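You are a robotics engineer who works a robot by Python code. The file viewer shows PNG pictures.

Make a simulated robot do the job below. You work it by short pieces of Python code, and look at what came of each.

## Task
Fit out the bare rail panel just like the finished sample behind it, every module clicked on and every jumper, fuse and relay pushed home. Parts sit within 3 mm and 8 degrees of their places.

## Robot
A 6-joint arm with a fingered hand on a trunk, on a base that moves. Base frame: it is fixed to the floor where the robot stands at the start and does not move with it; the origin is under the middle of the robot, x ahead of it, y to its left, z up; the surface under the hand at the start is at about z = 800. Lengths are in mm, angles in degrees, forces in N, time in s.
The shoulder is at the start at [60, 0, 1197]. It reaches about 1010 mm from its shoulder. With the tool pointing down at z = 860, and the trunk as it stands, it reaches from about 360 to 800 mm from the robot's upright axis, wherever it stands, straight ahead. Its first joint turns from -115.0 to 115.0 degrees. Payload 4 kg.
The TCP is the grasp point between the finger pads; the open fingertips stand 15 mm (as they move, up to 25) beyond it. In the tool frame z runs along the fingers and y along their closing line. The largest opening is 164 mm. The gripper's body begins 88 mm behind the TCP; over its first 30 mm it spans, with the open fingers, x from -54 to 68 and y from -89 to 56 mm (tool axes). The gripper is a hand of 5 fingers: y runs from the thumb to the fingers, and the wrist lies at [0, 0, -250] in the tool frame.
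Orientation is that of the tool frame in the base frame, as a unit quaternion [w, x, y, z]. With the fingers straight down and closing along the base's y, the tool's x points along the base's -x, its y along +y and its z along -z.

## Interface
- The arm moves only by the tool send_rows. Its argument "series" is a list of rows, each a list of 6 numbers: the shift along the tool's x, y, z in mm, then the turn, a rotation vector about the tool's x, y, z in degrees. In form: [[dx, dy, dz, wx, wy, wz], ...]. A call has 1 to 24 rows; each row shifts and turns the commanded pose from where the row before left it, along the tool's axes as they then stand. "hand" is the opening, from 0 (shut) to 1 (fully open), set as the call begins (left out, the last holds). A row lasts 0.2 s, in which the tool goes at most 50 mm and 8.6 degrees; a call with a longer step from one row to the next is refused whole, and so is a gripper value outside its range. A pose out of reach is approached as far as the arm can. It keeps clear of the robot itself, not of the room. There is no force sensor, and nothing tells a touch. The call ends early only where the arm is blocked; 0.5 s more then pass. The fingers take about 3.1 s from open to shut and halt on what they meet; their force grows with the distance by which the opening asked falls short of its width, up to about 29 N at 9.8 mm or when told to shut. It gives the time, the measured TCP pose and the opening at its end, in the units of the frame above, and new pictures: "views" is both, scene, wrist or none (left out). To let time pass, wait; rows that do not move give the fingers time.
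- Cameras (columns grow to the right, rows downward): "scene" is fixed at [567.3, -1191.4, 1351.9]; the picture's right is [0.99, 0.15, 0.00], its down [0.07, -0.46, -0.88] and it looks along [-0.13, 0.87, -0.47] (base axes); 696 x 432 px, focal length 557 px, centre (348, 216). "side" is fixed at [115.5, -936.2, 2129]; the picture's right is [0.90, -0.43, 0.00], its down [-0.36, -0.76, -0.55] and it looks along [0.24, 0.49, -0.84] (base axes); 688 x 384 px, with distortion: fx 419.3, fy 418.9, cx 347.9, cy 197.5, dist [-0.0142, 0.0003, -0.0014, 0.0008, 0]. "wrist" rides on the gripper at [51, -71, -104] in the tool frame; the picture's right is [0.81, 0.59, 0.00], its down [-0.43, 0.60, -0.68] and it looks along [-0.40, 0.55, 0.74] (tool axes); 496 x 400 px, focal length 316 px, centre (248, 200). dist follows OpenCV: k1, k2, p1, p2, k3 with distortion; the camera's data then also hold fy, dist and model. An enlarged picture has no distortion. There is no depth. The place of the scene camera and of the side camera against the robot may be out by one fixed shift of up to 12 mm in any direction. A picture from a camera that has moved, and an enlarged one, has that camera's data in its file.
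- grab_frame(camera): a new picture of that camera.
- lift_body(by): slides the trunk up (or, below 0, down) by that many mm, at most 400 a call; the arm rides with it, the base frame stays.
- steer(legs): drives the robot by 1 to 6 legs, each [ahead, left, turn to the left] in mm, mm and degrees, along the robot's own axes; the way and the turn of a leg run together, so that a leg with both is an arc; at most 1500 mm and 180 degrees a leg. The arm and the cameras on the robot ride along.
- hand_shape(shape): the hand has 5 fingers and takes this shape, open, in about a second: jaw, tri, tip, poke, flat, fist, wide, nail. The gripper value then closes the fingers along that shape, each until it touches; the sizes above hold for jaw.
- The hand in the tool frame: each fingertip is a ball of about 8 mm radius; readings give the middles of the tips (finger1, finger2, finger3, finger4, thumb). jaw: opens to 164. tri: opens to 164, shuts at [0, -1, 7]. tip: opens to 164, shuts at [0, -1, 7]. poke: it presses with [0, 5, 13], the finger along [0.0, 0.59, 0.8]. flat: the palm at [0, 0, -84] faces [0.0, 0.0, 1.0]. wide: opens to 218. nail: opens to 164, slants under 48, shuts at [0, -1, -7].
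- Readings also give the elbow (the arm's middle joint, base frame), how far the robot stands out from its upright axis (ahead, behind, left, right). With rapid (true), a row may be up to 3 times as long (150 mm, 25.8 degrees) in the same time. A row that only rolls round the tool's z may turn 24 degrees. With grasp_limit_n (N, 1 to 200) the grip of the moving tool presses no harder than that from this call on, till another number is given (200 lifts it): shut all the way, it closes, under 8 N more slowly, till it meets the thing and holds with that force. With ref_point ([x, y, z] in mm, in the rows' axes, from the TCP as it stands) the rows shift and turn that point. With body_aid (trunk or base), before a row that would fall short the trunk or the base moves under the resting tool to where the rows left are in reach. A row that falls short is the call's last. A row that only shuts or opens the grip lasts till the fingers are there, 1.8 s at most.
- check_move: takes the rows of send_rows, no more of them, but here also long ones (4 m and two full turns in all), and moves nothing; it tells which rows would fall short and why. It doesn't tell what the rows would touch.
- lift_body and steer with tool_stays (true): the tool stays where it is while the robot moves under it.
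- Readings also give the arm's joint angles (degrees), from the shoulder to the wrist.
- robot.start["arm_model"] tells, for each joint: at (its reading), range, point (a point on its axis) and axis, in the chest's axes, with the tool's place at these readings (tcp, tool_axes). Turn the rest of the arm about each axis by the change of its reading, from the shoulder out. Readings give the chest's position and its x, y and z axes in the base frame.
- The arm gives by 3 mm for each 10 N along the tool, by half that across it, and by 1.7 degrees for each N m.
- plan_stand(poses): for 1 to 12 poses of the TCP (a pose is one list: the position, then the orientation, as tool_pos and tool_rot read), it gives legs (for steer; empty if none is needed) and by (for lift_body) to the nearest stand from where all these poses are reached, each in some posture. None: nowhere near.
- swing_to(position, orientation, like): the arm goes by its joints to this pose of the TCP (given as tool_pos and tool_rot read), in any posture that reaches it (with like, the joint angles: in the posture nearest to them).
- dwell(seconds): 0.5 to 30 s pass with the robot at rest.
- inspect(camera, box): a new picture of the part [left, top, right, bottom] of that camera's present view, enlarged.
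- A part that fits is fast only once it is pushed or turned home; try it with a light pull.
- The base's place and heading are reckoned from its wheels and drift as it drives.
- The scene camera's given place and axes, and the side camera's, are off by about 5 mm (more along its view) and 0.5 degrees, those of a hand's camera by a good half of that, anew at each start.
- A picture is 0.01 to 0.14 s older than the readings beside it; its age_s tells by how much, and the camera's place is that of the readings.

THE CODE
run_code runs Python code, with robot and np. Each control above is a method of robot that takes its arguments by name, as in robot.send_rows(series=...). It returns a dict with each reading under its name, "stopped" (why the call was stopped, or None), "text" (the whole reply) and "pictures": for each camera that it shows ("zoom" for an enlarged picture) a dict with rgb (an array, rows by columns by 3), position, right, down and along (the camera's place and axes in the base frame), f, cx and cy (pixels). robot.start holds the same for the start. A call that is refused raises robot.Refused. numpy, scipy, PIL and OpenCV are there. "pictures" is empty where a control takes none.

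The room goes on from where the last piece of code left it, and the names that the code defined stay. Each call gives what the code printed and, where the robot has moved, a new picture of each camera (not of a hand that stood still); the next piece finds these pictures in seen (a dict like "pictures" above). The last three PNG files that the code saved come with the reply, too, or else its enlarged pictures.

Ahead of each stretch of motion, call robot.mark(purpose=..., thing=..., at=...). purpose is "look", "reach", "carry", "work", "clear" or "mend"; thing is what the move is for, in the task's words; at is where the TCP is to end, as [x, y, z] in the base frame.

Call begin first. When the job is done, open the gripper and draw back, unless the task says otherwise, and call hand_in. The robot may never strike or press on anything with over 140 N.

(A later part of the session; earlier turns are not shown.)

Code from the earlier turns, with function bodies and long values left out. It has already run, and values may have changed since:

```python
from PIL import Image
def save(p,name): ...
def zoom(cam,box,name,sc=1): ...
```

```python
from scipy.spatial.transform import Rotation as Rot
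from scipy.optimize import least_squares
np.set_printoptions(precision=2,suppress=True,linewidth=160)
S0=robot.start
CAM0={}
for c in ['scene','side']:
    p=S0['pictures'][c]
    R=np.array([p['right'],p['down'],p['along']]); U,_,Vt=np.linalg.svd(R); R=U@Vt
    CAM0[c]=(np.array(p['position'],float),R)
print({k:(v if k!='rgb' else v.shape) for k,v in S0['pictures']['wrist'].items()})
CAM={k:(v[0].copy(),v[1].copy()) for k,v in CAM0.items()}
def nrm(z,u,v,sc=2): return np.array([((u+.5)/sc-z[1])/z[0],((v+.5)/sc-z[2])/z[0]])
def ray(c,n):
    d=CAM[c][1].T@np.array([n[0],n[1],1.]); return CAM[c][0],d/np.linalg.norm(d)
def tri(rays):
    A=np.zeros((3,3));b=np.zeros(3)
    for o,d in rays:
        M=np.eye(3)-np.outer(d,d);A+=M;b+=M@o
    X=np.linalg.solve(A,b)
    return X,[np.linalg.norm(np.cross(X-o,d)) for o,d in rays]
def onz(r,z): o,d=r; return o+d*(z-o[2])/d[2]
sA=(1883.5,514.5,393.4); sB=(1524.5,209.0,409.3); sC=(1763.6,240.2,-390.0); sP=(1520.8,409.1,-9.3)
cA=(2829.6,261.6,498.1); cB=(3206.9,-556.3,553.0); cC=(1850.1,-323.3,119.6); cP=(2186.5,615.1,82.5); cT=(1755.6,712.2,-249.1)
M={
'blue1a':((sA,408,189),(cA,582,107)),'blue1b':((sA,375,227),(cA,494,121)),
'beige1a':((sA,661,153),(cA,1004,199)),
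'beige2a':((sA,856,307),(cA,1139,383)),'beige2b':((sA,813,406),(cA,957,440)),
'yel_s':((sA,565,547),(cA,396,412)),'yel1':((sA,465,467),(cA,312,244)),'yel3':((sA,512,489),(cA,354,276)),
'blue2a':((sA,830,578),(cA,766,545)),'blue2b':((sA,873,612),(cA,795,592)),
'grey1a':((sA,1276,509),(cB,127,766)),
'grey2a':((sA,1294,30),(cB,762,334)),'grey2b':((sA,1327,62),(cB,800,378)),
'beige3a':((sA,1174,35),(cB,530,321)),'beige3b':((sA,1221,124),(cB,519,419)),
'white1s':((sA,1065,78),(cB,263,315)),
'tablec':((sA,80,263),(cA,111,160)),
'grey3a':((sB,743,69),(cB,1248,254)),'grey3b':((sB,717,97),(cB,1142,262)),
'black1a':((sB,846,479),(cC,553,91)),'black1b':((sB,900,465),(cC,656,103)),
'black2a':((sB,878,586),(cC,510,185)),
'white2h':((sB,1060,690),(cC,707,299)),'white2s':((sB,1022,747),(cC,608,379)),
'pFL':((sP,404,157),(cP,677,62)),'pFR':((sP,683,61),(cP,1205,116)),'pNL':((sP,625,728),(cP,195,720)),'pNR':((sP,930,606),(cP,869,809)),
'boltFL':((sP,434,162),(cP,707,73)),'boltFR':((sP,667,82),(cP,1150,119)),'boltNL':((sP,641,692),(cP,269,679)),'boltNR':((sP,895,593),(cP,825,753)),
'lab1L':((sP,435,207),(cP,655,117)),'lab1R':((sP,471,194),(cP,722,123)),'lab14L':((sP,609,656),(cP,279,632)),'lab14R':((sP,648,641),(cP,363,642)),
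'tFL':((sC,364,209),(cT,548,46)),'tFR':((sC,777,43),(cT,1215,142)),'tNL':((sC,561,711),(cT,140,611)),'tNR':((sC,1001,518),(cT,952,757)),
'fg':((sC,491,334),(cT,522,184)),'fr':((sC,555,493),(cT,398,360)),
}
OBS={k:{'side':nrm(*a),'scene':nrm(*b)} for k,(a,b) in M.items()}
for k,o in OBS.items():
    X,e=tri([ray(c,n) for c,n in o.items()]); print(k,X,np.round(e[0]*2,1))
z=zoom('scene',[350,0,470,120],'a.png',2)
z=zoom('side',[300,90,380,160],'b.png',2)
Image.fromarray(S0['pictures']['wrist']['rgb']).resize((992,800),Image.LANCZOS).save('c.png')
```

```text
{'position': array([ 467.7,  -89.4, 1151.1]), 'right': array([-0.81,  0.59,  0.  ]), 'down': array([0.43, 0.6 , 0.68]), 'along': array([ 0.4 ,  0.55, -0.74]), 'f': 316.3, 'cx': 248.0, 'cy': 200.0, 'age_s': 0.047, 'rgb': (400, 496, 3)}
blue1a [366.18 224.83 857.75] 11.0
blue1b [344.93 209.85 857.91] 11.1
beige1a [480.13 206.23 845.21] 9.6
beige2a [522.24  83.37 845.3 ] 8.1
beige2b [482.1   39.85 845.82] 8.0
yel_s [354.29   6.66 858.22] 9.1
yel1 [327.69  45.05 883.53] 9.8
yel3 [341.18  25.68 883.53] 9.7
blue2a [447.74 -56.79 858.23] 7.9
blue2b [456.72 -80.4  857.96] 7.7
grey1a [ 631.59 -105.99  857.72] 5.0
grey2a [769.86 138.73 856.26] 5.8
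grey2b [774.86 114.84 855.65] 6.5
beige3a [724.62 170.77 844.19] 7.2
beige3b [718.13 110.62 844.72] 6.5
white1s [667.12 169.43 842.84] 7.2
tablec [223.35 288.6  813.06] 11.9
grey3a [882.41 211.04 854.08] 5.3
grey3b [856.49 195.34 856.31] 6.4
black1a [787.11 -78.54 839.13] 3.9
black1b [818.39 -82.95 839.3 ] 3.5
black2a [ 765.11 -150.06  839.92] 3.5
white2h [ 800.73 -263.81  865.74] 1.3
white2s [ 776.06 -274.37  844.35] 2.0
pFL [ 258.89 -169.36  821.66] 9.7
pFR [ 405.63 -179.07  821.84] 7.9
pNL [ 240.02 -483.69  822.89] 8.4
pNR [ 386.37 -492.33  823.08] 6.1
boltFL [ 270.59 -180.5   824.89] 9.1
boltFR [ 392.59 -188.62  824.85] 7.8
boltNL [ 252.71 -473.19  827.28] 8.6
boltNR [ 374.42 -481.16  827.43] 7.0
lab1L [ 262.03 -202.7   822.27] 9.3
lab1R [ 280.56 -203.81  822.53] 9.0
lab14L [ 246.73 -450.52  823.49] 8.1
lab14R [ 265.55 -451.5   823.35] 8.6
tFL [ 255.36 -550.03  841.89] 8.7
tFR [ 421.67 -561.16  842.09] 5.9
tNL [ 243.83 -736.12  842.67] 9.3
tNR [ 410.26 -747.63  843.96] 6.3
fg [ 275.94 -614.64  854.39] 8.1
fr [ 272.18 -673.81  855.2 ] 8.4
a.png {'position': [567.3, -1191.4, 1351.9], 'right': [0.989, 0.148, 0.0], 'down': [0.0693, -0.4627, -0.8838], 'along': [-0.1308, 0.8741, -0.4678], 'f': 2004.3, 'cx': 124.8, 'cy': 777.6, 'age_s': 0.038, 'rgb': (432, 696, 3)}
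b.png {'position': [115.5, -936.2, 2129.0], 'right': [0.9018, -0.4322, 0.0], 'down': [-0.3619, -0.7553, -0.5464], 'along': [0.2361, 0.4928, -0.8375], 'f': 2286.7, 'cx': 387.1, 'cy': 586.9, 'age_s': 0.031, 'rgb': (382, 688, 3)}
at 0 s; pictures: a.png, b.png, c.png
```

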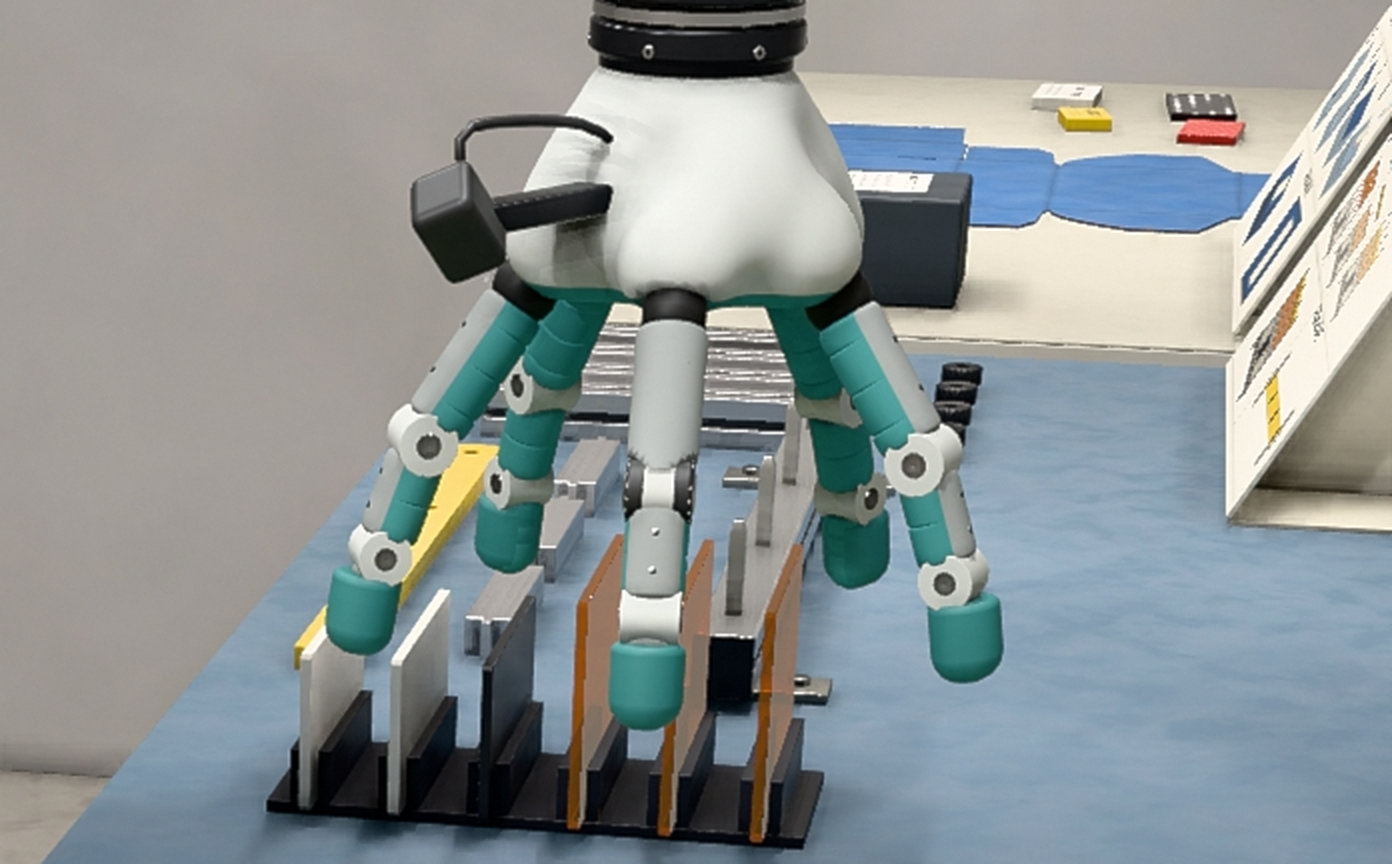

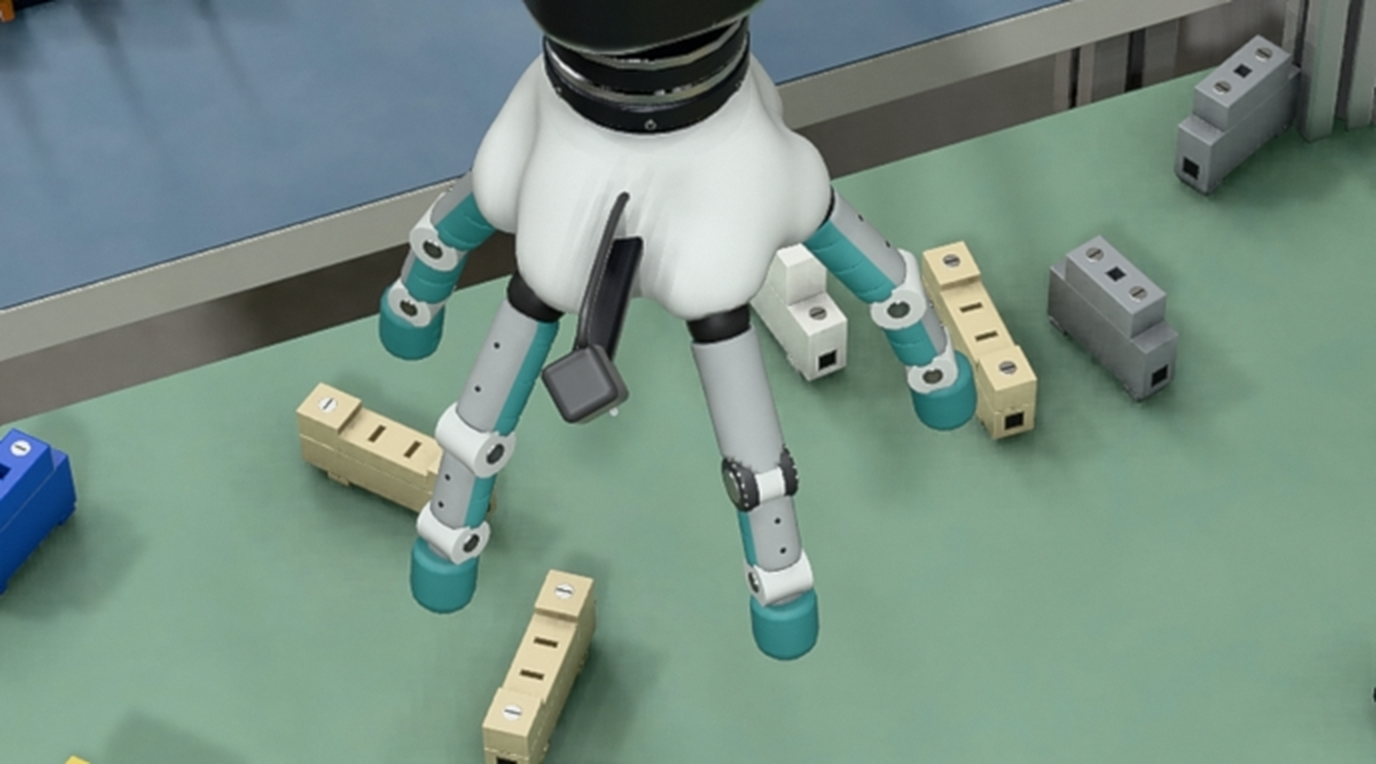

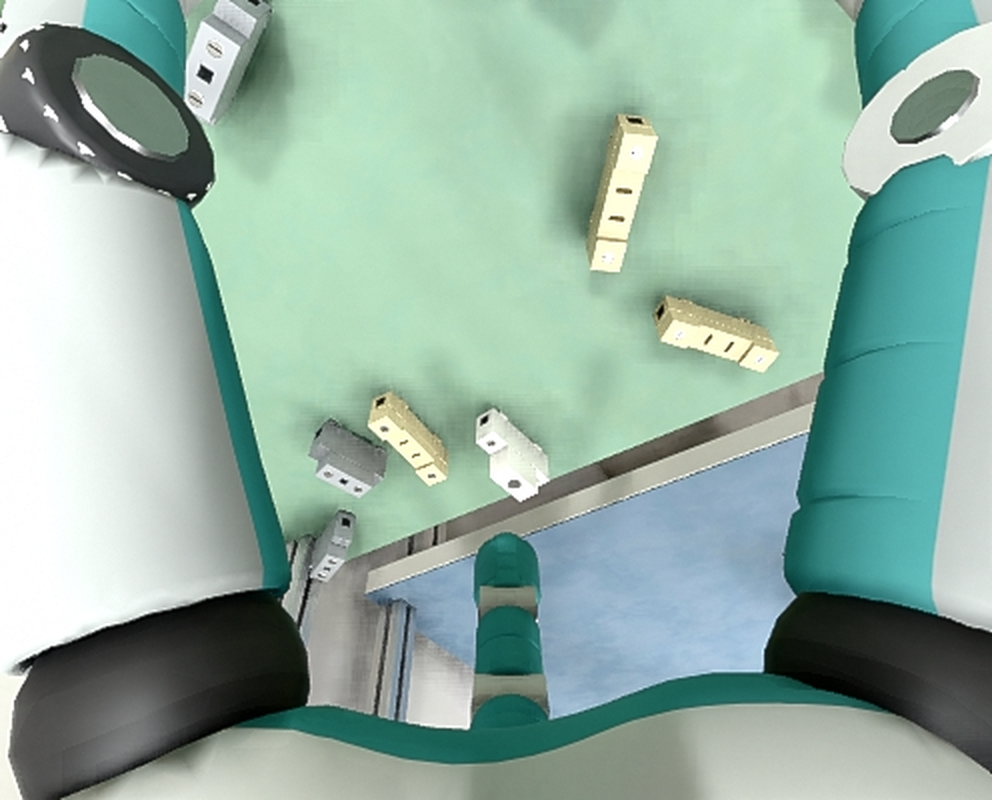

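```python
w1=zoom('wrist',[280,45,400,195],'a.png',2)
w2=zoom('wrist',[145,190,285,300],'b.png',2)
w3=zoom('wrist',[80,0,160,65],'c.png',2)
```

```text
a.png {'position': [467.7, -89.4, 1151.1], 'right': [-0.8092, 0.5875, 0.001], 'down': [0.4337, 0.5962, 0.6757], 'along': [0.3964, 0.5472, -0.7373], 'f': 843.5, 'cx': 2.7, 'cy': 413.3, 'age_s': 0.047, 'rgb': (400, 496, 3)}
b.png {'position': [467.7, -89.4, 1151.1], 'right': [-0.8092, 0.5875, 0.001], 'down': [0.4337, 0.5962, 0.6757], 'along': [0.3964, 0.5472, -0.7373], 'f': 1120.7, 'cx': 364.9, 'cy': 40.6, 'age_s': 0.047, 'rgb': (400, 496, 3)}
c.png {'position': [467.7, -89.4, 1151.1], 'right': [-0.8092, 0.5875, 0.001], 'down': [0.4337, 0.5962, 0.6757], 'along': [0.3964, 0.5472, -0.7373], 'f': 1946.5, 'cx': 1035.7, 'cy': 1230.8, 'age_s': 0.047, 'rgb': (400, 496, 3)}
at 0 s; pictures: a.png, b.png, c.png
```

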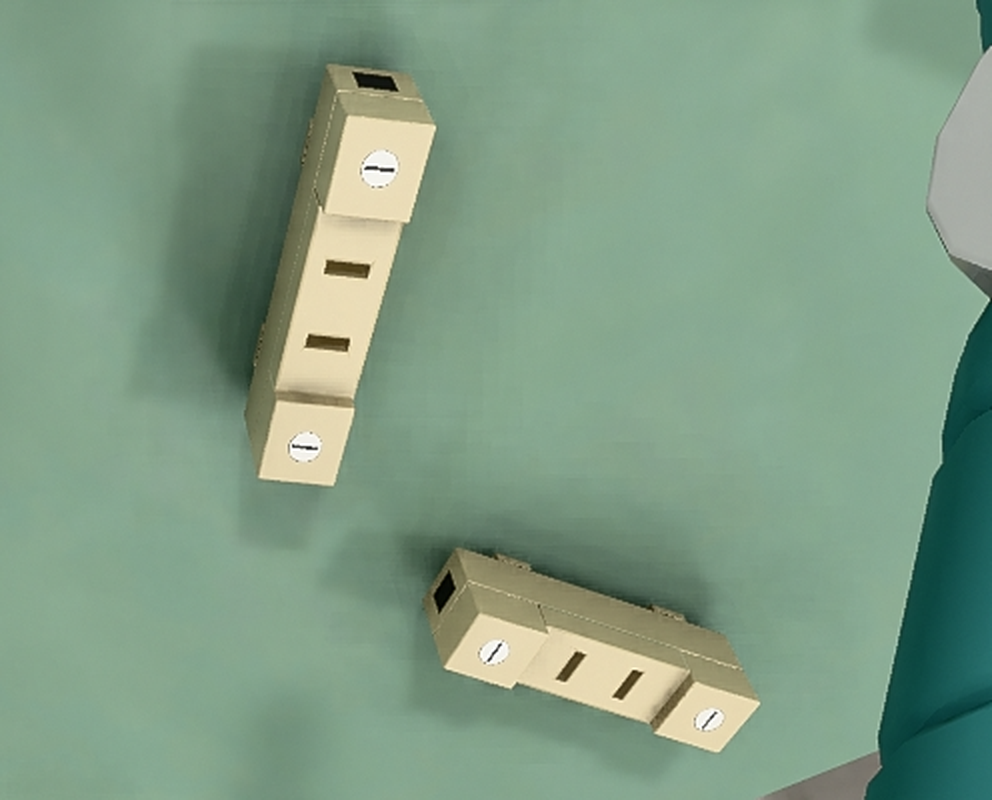

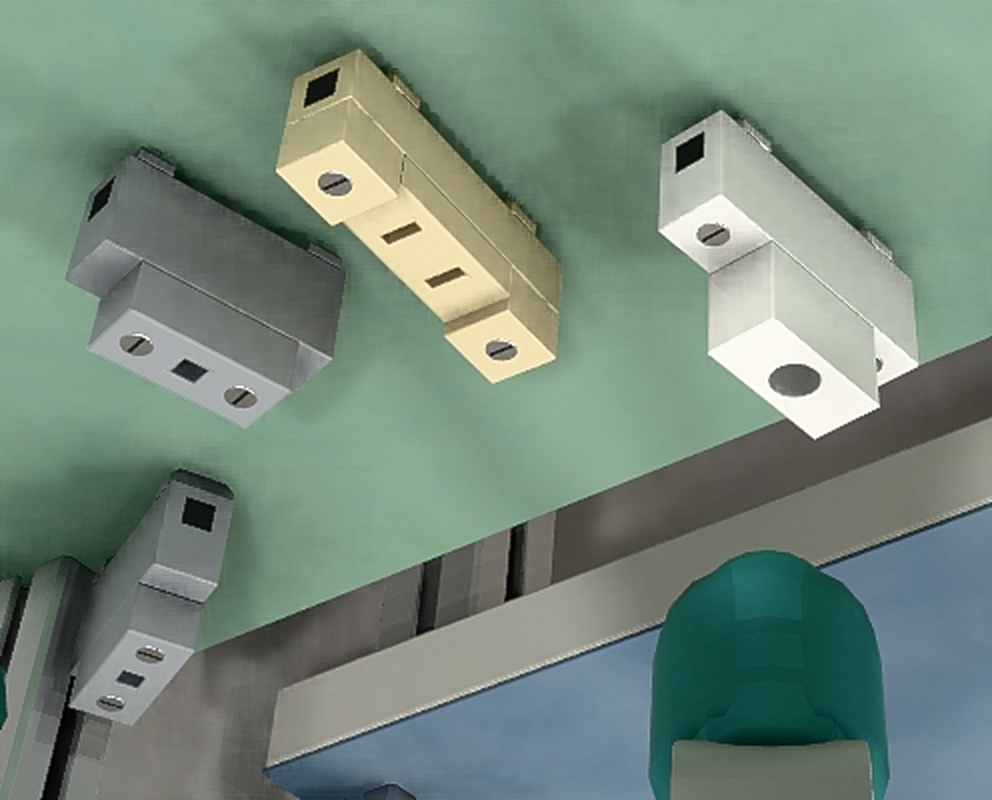

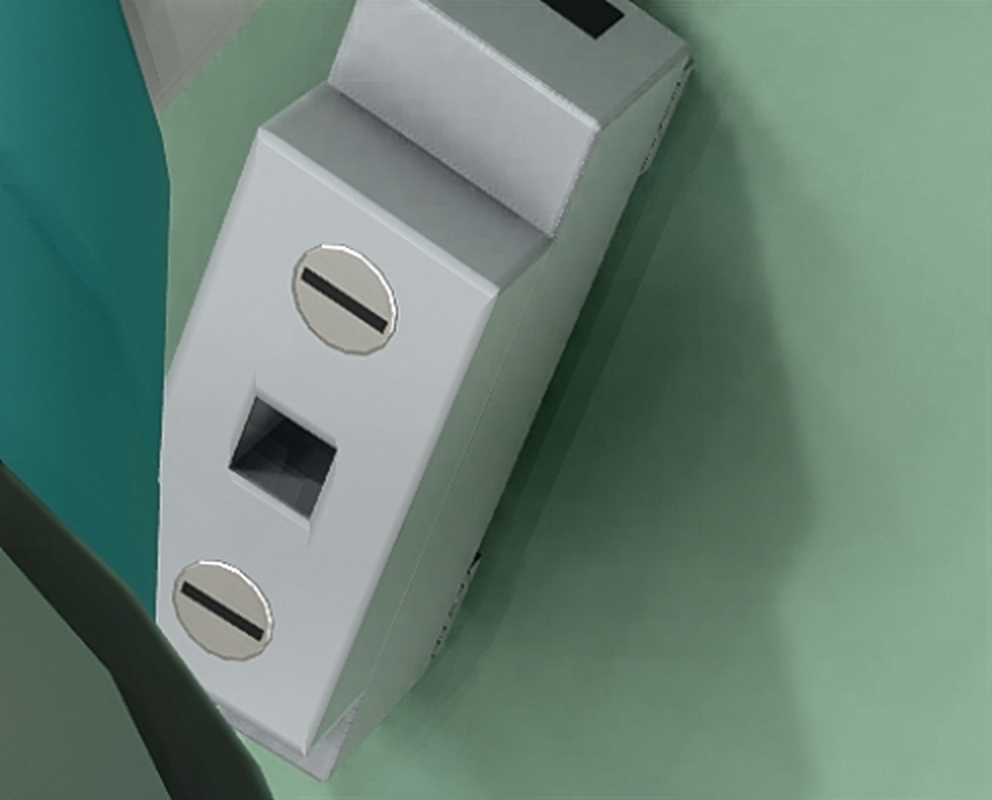

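```python
def q2R(q): return Rot.from_quat([q[1],q[2],q[3],q[0]]).as_matrix()
def R2q(R):
    x,y,z,w=Rot.from_matrix(R).as_quat(); return [w,x,y,z]
def orth(R):
    U,_,Vt=np.linalg.svd(R); return U@Vt
def campose(p): return np.array(p['position'],float),orth(np.array([p['right'],p['down'],p['along']]))
wA=(843.5,2.7,413.3); wB=(1120.7,364.9,40.6); wC=(1946.5,1035.7,1230.8)
WV={'w0':(campose(w1),0)}   # wrist views: reported pose, epoch
for k,a in {'beige2b':(wA,379,168.5),'beige2a':(wA,304.5,446.5),'beige1b':(wA,494,652),'beige1a':(wA,709,719),
 'grey2b':(wB,136,344),'grey2a':(wB,240,397),'beige3b':(wB,335.5,184),'beige3a':(wB,500.5,350),'white1s':(wB,712.5,234),'white1h':(wB,794,380),
 'grey3b':(wB,150,654),'grey3a':(wB,110.5,703),'grey1b':(wC,344,299),'grey1a':(wC,222,610)}.items():
    OBS.setdefault(k,{})['w0']=nrm(*a)
OBS['beige1b']['scene']=nrm(cA,1119,273); OBS['white1h']['scene']=nrm(cB,263,181); OBS['grey1b']['side']=nrm(sA,1232,543)
cH=(2004.3,124.8,777.6); sH=(2286.7,387.1,586.9)
TIPS=[]  # (cam, n, tool_pos, tool_R, tip in tool, epoch)
def addtip(cam,n,rd,i,ep=0): TIPS.append((cam,n,np.array(rd['tool_pos'],float),q2R(rd['tool_rot']),np.array(rd['fingertips'][i],float),ep))
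for i,(u,v) in {0:(361,621),4:(647,692),3:(966,647),1:(506,541),2:(856,555)}.items(): addtip('scene',nrm(cH,u,v),S0,i)
for i,(u,v) in {1:(411,329),0:(443,579),4:(785,626),3:(944,399)}.items(): addtip('side',nrm(sH,u,v),S0,i)
LEVEL=[['blue1a','blue1b','blue2a','blue2b','grey1a','grey1b','grey2a','grey2b','grey3a','grey3b'],['beige1a','beige1b','beige2a','beige2b','beige3a','beige3b'],
 ['white1s','white2s'],['white1h','white2h'],['black1a','black1b','black2a'],['pFL','pFR','pNL','pNR','lab1L','lab1R','lab14L','lab14R'],['boltFL','boltFR','boltNL','boltNR'],['tFL','tFR','tNL','tNR'],['fg','fr'],['yel1','yel3']]
EP={0:np.zeros(3)}; EPprior={}
PT={}
WM=np.zeros(6); TIPOFF=np.zeros(2)
def epT(e):
    R=Rot.from_euler('z',e[2],degrees=True).as_matrix(); return R,np.array([e[0],e[1],0.])
def wristcam(pose,e,wm):
    o,R=pose; Re,te=epT(e)
    o=o+R.T@wm[:3]; R=Rot.from_rotvec(np.radians(wm[3:])).as_matrix()@R
    return Re@o+te,R@Re.T
def prj(cam,X):
    v=(np.asarray(X)-cam[0])@cam[1].T; return v[...,:2]/v[...,2:3]
def BA(verbose=True):
    global WM,TIPOFF
    names=[k for k,o in OBS.items() if len(o)>=2 or any(k in g for g in LEVEL)]
    for k,(pose,e) in WV.items(): CAM[k]=wristcam(pose,EP[e],WM)
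    for k in names:
        if k not in PT:
            if len(OBS[k])>=2: PT[k]=tri([ray(c,n) for c,n in OBS[k].items()])[0]
            else:
                c,n=list(OBS[k].items())[0]; PT[k]=onz(ray(c,n),830)
    eps=[e for e in EP if e!=0]
    x0=np.concatenate([np.zeros(15),WM,TIPOFF]+[EP[e] for e in eps]+[PT[k] for k in names])
    n0=23+3*len(eps)
    def unpack(x):
        C={}
        for i,c in enumerate(['scene','side']):
            C[c]=(CAM0[c][0]+x[12:15]+x[6*i:6*i+3],Rot.from_rotvec(np.radians(x[6*i+3:6*i+6])).as_matrix()@CAM0[c][1])
        E={0:np.zeros(3)}; E.update({e:x[23+3*j:26+3*j] for j,e in enumerate(eps)})
        for k,(pose,e) in WV.items(): C[k]=wristcam(pose,E[e],x[15:21])
        return C,E,dict(zip(names,x[n0:].reshape(-1,3)))
    def res(x,lab=None):
        C,E,P=unpack(x); r=[]
        def add(l,v):
            r.append(np.atleast_1d(v))
            if lab is not None: lab.append((l,v))
        for i in range(2): add('prior',np.r_[x[6*i:6*i+3]/5,x[6*i+3:6*i+6]/.5])
        add('shift',x[12:15]/7); add('wm',np.r_[x[15:18]/2.5,x[18:21]/.3]); add('tipoff',(x[21:23]-[1,-2])/1.)
        for e in eps: add(('ep',e),E[e]/[20,20,2])
        for k in names:
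            for c,n in OBS[k].items():
                d=np.linalg.norm(P[k]-C[c][0]); s=0.3 if c in('scene','side') else 0.3+d*0.0005
                add((k,c),(prj(C[c],P[k])-n)*d/s)
        for g in LEVEL:
            z=np.array([P[k][2] for k in g if k in P]); add(('lev',g[0]),(z-z.mean())/.3)
        for c,n,tp,tR,t,e in TIPS:
            u=np.array([t[0],t[1],0]);u/=np.linalg.norm(u)
            Re,te=epT(E[e]); X=Re@(tp+tR@(t+u*x[21]+[0,0,x[22]]))+te
            add(('tip',c,e),(prj(C[c],X)-n)*np.linalg.norm(X-C[c][0])/.7)
        return np.concatenate(r)
    s=least_squares(res,x0,loss='soft_l1',f_scale=2)
    C,E,P=unpack(s.x); CAM.update(C); EP.update(E); PT.update(P); WM=s.x[15:21].copy(); TIPOFF=s.x[21:23].copy()
    lab=[];res(s.x,lab)
    if verbose:
        print('cost',s.cost,'params',s.x[:n0])
        for l,v in lab:
            if np.abs(v).max()>2: print(l,v)
    return s
s=BA()
for k,v in PT.items(): print(k,v)
```

```text
cost 34.07992399711909 params [ 1.23 -2.34  0.81  0.11  0.02  0.3   0.78  1.66 -3.21 -0.38  0.09 -0.3   4.09 -1.27 -4.64 -2.46  2.83  0.67  0.45  0.14 -0.1   1.49 -1.9 ]
('grey3a', 'side') [0.52 2.22]
blue1a [371.56 242.72 845.88]
blue1b [350.06 227.67 845.9 ]
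beige1a [486.75 223.5  833.73]
beige2a [529.23  99.23 833.72]
beige2b [488.6   55.41 833.82]
yel_s [359.31  22.05 845.9 ]
yel1 [332.41  60.44 871.78]
yel3 [346.02  40.85 871.78]
blue2a [453.75 -42.05 845.93]
blue2b [462.79 -66.11 845.84]
grey1a [639.61 -91.98 845.88]
grey2a [779.4  154.36 845.91]
grey2b [784.29 129.38 845.82]
beige3a [733.78 186.56 833.79]
beige3b [727.28 126.4  833.82]
white1s [675.73 185.66 832.  ]
tablec [227.14 308.79 799.56]
grey3a [892.29 224.67 845.68]
grey3b [867.16 211.82 846.06]
black1a [796.78 -64.91 828.  ]
black1b [828.45 -69.28 828.09]
black2a [ 774.69 -136.62  828.09]
white2h [ 810.51 -251.7   854.05]
white2s [ 785.79 -261.89  831.96]
pFL [ 262.62 -155.19  807.77]
pFR [ 411.11 -164.69  807.92]
pNL [ 242.96 -472.69  807.71]
pNR [ 391.14 -480.95  807.71]
boltFL [ 274.46 -166.65  811.28]
boltFR [ 397.88 -174.72  811.34]
boltNL [ 255.75 -461.69  811.55]
boltNR [ 379.03 -469.34  811.53]
lab1L [ 265.71 -188.58  807.92]
lab1R [ 284.45 -189.53  808.  ]
lab14L [ 249.77 -438.85  807.92]
lab14R [ 268.82 -439.84  807.88]
tFL [ 258.25 -539.45  826.08]
tFR [ 426.78 -550.13  825.99]
tNL [ 246.14 -727.73  825.91]
tNR [ 414.87 -738.44  825.86]
fg [ 278.95 -604.96  838.85]
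fr [ 274.95 -664.61  838.95]
beige1b [520.05 173.57 833.75]
white1h [674.32 212.19 854.02]
grey1b [614.69 -99.77 845.84]
at 0 s; pictures: none, as the robot has not moved
```

```python
def Z(c,z,u,v,h): return onz(ray(c,nrm(z,u,v)),h)
def vert(c,z,u,v,xy):
    o,d=ray(c,nrm(z,u,v)); t=np.dot(np.array(xy[:2])-o[:2],d[:2])/np.dot(d[:2],d[:2]); P=o+t*d
    return P[2],np.linalg.norm(P[:2]-xy[:2])
def quad(c,z,pts,h,name):
    Q=np.array([Z(c,z,u,v,h) for u,v in pts]); print(name,'ctr',Q.mean(0),'sides',np.linalg.norm(Q-np.roll(Q,-1,0),axis=1), 'dirs',np.degrees(np.arctan2(*(np.roll(Q,-1,0)-Q)[:,[1,0]].T))); return Q
Q=quad('w0',wB,[(133,309),(89,347),(246,428),(290,391)],845.7,'term top')
print('shoulder z',vert('w0',wB,141,261,Q[0]))
Q=quad('w0',wB,[(107,241),(66,278),(292,392),(333,356)],834,'term sh')
print('body bottom',vert('w0',wB,130,156,Q[0]))
Q=quad('w0',wA,[(346,113),(436,125),(333,486),(258,478)],833.6,'sock top')
quad('w0',wA,[(346,113),(436,125),(410,223),(323,212)],833.6,'sock end')
print('sock mid z',vert('w0',wA,277,391,Z('w0',wA,274,400,833.6)),'bottom',vert('w0',wA,327,65,Q[0]))
quad('w0',wA,[(327,260),(371,263),(368,278),(324,274)],830,'slot')
quad('w0',wA,[(307,335),(350,338),(347,352),(304,349)],830,'slot')
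Q=quad('w0',wB,[(773,320),(708,354),(815,439),(879,406)],854,'white top')
print('white sh',vert('w0',wB,772,241,Q[0]))
Q=quad('w0',wB,[(722,195),(659,232),(854,400),(918,365)],831.8,'white sh')
quad('w0',wC,[(256,396),(338,449),(311,520),(229,467)],845.7,'term hole')
print('fuse hole',np.linalg.norm(Z('w0',wB,768,380,854)-Z('w0',wB,821,380,854)))
Q=quad('scene',cA,[(258,232),(322,223),(410,292),(345,302)],871.7,'yel top')
print('yel sh',vert('scene',cA,349,402,Q[3]))
Q=quad('scene',cA,[(227,307),(290,300),(447,423),(383,435)],845.7,'yel sh')
print('yel bot',vert('scene',cA,385,590,Q[3]))
Q=quad('side',sB,[(821,473),(912,450),(922,470),(831,494)],827.8,'black top')
Q=quad('scene',cC,[(521,78),(692,98),(691,117),(519,96)],827.8,'black top')
Q=quad('scene',cC,[(783,562),(841,549),(950,636),(890,651)],845.7,'earth top')
print([Z('scene',cC,*p,845.9) for p in [(831,570),(902,625)]], Z('side',sB,845,624,828))
# inserts
for nm,sp,cp in [('o1',[(566,181),(641,151),(657,186),(580,217)],[(764,60),(886,75),(867,116),(741,101)]),
 ('bl',[(631,334),(708,303),(724,341),(647,373)],[(661,226),(791,243),(767,289),(635,270)]),
 ('o2',[(699,494),(779,461),(796,501),(715,535)],[(543,414),(679,435),(651,487),(510,466)]),
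 ('jb',[(726,104),(754,94),(790,171),(760,183)],[(1065,130),(1113,137),(1072,223),(1022,218)]),
 ('jr',[(830,331),(860,320),(920,450),(889,463)],[(933,396),(987,404),(906,575),(849,569)])]:
    Q=np.array([tri([ray('side',nrm(sC,*a)),ray('scene',nrm(cT,*b))])[0] for a,b in zip(sp,cp)])
    print(nm,Q.mean(0),np.linalg.norm(Q-np.roll(Q,-1,0),axis=1),np.degrees(np.arctan2(*(np.roll(Q,-1,0)-Q)[:,[1,0]].T)))
print('fuse dia',np.linalg.norm(Z('side',sC,534,493,839)-Z('side',sC,577,493,839)))
# rail
cR=(5344.9,1096.8,-374.4)
for nm,a,b in [('railNL',(sP,727,637),(cR,336,520)),('railNR',(sP,802,611),(cR,718,570)),('stopN_NL',(sP,716,612),(cR,346,350)),('stopN_NR',(sP,798,586),(cR,775,403)),('stopN_FL',(sP,712,600),(cR,377,301)),('stopN_FR',(sP,793,574),(cR,804,357)),
  ('stopF_NL',(sP,525,151),(cP,832,75)),('stopF_NR',(sP,601,126),(cP,978,88))]:
    print(nm,tri([ray('side',nrm(*a)),ray('scene',nrm(*b))]))
```

```text
term top ctr [781.43 142.12 845.7 ] sides [16.61 39.77 16.99 39.25] dirs [  10.36  100.7  -167.88  -78.77]
shoulder z (np.float64(832.5682432981616), np.float64(0.8637341517092679))
term sh ctr [778.88 140.2  834.  ] sides [15.76 57.09 16.32 56.33] dirs [  10.43  102.34 -166.81  -77.08]
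body bottom (np.float64(808.995924925755), np.float64(0.10189528433404742))
sock top ctr [508.74  77.11 833.6 ] sides [17.21 77.85 16.64 77.99] dirs [ 136.53   47.26  -43.04 -132.32]
sock end ctr [488.66  55.42 833.6 ] sides [17.21 18.79 17.28 18.82] dirs [ 136.53   48.41  -43.39 -131.81]
sock mid z (np.float64(830.3687354801758), np.float64(1.025933388846569)) bottom (np.float64(808.2963297960328), np.float64(0.024413460238852262))
slot ctr [503.2   71.26 830.  ] sides [8.87 3.14 8.97 2.93] dirs [ 139.82   51.33  -41.53 -130.48]
slot ctr [514.32  83.09 830.  ] sides [8.96 3.13 9.01 3.12] dirs [ 139.59   50.44  -40.43 -130.57]
white top ctr [674.32 212.47 854.  ] sides [16.92 36.05 17.25 35.6 ] dirs [   2.57   92.86 -175.94  -86.61]
white sh (np.float64(832.248751620989), np.float64(0.10856150514174998))
white sh ctr [674.62 212.69 831.8 ] sides [17.2  69.84 18.37 69.28] dirs [   3.9    91.61 -174.48  -87.44]
term hole ctr [627.11 -95.73 845.7 ] sides [5.99 5.92 6.06 5.87] dirs [ 107.8    18.27  -72.68 -162.4 ]
fuse hole 11.01292196631254
yel top ctr [339.49  49.7  871.7 ] sides [16.45 50.97 16.42 51.28] dirs [  31.48  -55.73 -147.45  124.28]
yel sh (np.float64(846.7144353612159), np.float64(0.6833495270767916))
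yel sh ctr [339.61  49.55 845.7 ] sides [16.03 88.38 16.57 90.89] dirs [  26.58  -54.77 -144.44  124.78]
yel bot (np.float64(806.4224587146983), np.float64(0.19228995277252048))
black top ctr [812.12 -66.4  827.8 ] sides [53.96 14.95 53.97 15.53] dirs [ -8.23 -99.45 172.38  80.56]
black top ctr [813.04 -66.66 827.8 ] sides [53.35 14.8  53.12 14.27] dirs [  -7.13 -100.24  172.3    80.58]
earth top ctr [ 826.9  -387.76  845.7 ] sides [17.69 40.56 18.08 40.88] dirs [  28.75  -63.17 -150.3   116.3 ]
[array([ 821.06, -376.03,  845.9 ]), array([ 833.29, -398.69,  845.9 ])] [ 745.97 -150.93  828.  ]
o1 [ 340.31 -578.86  853.37] [29.76 13.85 30.41 13.79] [ -4.24 -91.99 175.62  85.35]
bl [ 336.53 -638.7   853.32] [29.9  14.18 29.85 14.47] [ -4.58 -93.72 176.01  86.42]
o2 [ 332.65 -698.28  853.41] [30.04 14.3  30.43 14.52] [ -5.3  -93.68 175.12  84.77]
jb [ 399.86 -582.88  838.53] [11.46 31.82 11.95 31.74] [ -5.4  -93.55 174.23  85.67]
jr [ 393.59 -682.59  838.82] [11.82 49.32 11.99 49.52] [ -6.03 -93.74 174.91  86.11]
fuse dia 15.126958657183813
railNL (array([ 299.91, -456.41,  812.53]), [np.float64(1.44666613659631), np.float64(1.4466661365963738)])
railNR (array([ 335.47, -460.55,  814.02]), [np.float64(1.437327991500601), np.float64(1.437327991500596)])
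stopN_NL (array([ 298.92, -447.79,  824.37]), [np.float64(1.288980358727339), np.float64(1.2889803587273387)])
stopN_NR (array([ 338.02, -452.6 ,  825.68]), [np.float64(0.33028785745695366), np.float64(0.3302878574569744)])
stopN_FL (array([ 299.77, -442.12,  825.68]), [np.float64(0.9709924690940066), np.float64(0.9709924690938713)])
stopN_FR (array([ 338.66, -446.45,  826.24]), [np.float64(0.005972295201541083), np.float64(0.005972295201582506)])
stopF_NL (array([ 315.25, -188.47,  824.76]), [np.float64(0.379521460617857), np.float64(0.37952146061782666)])
stopF_NR (array([ 354.97, -191.95,  825.64]), [np.float64(0.09626072676113852), np.float64(0.09626072676131649)])
at 0 s; pictures: none, as the robot has not moved
```

```python
f1=zoom('scene',[505,182,565,222],'a.png',2)
f2=zoom('scene',[520,133,575,168],'b.png',2)
f3=zoom('scene',[520,215,600,305],'c.png',2)
```

```text
a.png {'position': [567.3, -1191.4, 1351.9], 'right': [0.989, 0.148, 0.0], 'down': [0.0693, -0.4627, -0.8838], 'along': [-0.1308, 0.8741, -0.4678], 'f': 6013.0, 'cx': -1671.6, 'cy': 367.2, 'age_s': 0.038, 'rgb': (432, 696, 3)}
b.png {'position': [567.3, -1191.4, 1351.9], 'right': [0.989, 0.148, 0.0], 'down': [0.0693, -0.4627, -0.8838], 'along': [-0.1308, 0.8741, -0.4678], 'f': 6872.0, 'cx': -2114.4, 'cy': 1024.5, 'age_s': 0.038, 'rgb': (432, 696, 3)}
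c.png {'position': [567.3, -1191.4, 1351.9], 'right': [0.989, 0.148, 0.0], 'down': [0.0693, -0.4627, -0.8838], 'along': [-0.1308, 0.8741, -0.4678], 'f': 2672.4, 'cx': -669.6, 'cy': 4.8, 'age_s': 0.038, 'rgb': (432, 696, 3)}
at 0 s; pictures: a.png, b.png, c.png
```

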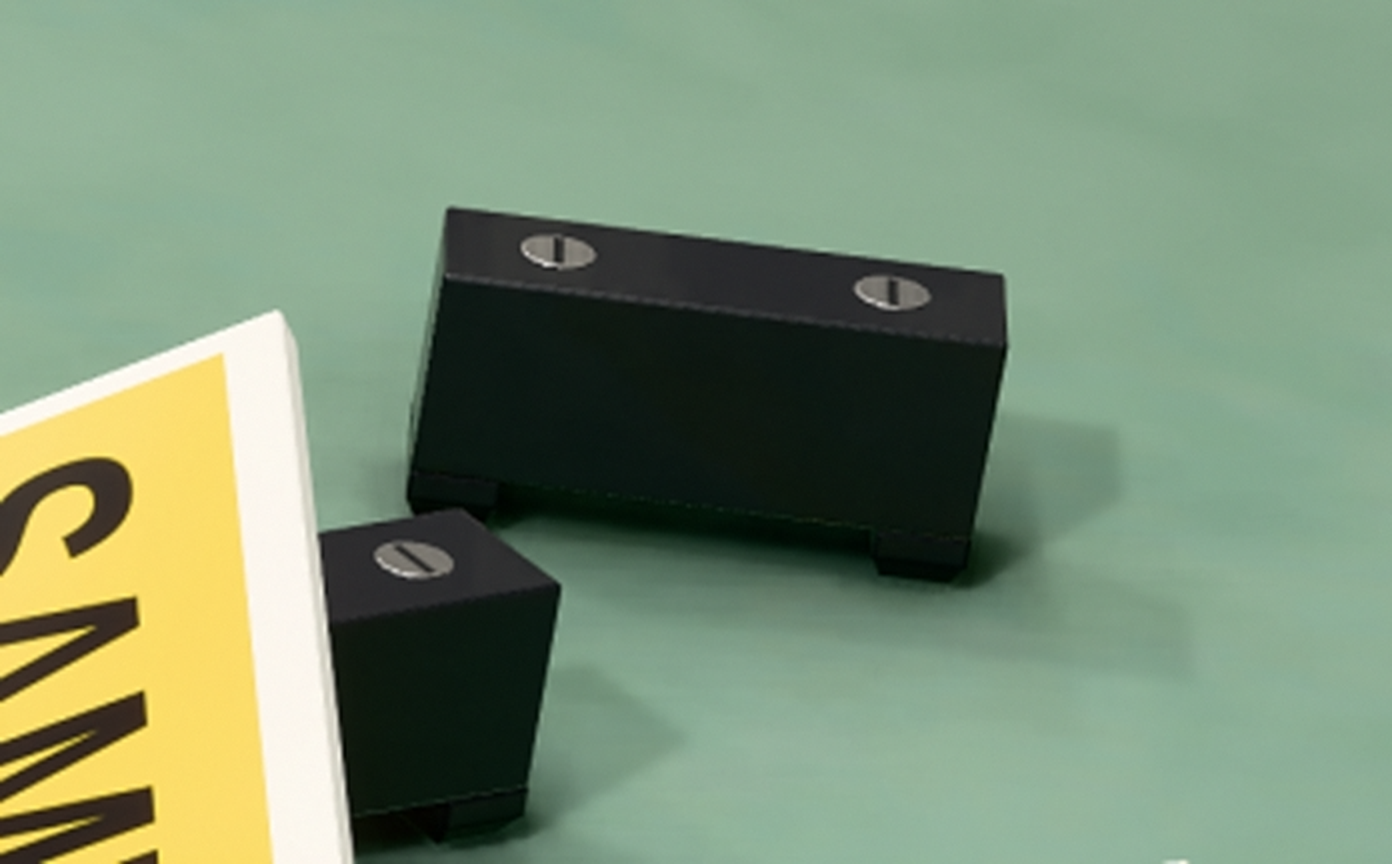

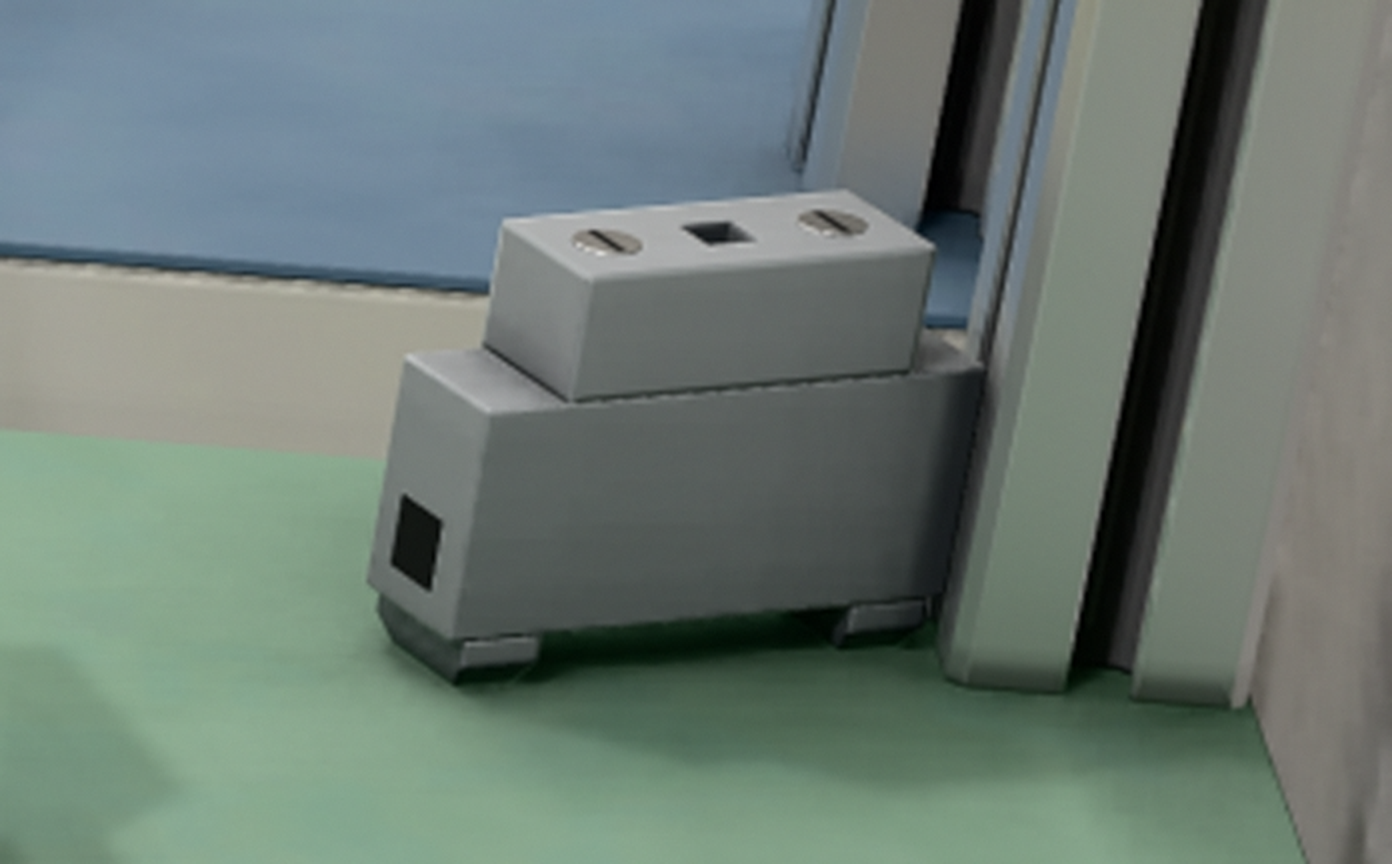

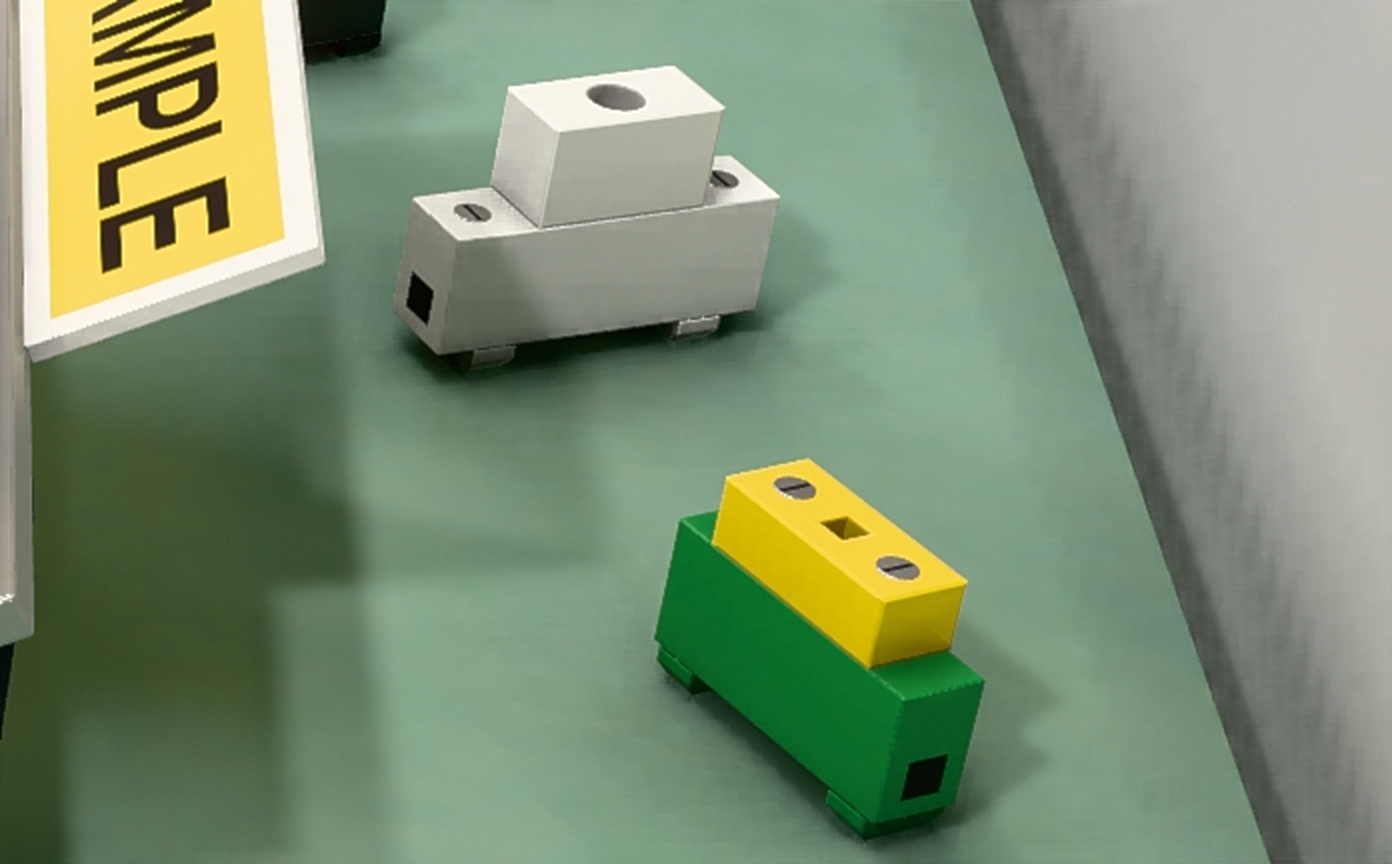

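```python
g1=zoom('side',[365,75,425,125],'a.png',2)
g2=zoom('side',[80,80,320,360],'b.png',2)
g3=zoom('scene',[60,0,400,260],'c.png',2)
```

```text
a.png {'position': [115.5, -936.2, 2129.0], 'right': [0.9018, -0.4322, 0.0], 'down': [-0.3619, -0.7553, -0.5464], 'along': [0.2361, 0.4928, -0.8375], 'f': 3196.8, 'cx': -15.3, 'cy': 935.0, 'age_s': 0.031, 'rgb': (382, 688, 3)}
b.png {'position': [115.5, -936.2, 2129.0], 'right': [0.9018, -0.4322, 0.0], 'down': [-0.3619, -0.7553, -0.5464], 'along': [0.2361, 0.4928, -0.8375], 'f': 566.6, 'cx': 489.3, 'cy': 159.6, 'age_s': 0.031, 'rgb': (382, 688, 3)}
c.png {'position': [567.3, -1191.4, 1351.9], 'right': [0.989, 0.148, 0.0], 'down': [0.0693, -0.4627, -0.8838], 'along': [-0.1308, 0.8741, -0.4678], 'f': 925.1, 'cx': 544.1, 'cy': 358.9, 'age_s': 0.038, 'rgb': (432, 696, 3)}
at 0 s; pictures: a.png, b.png, c.png
```

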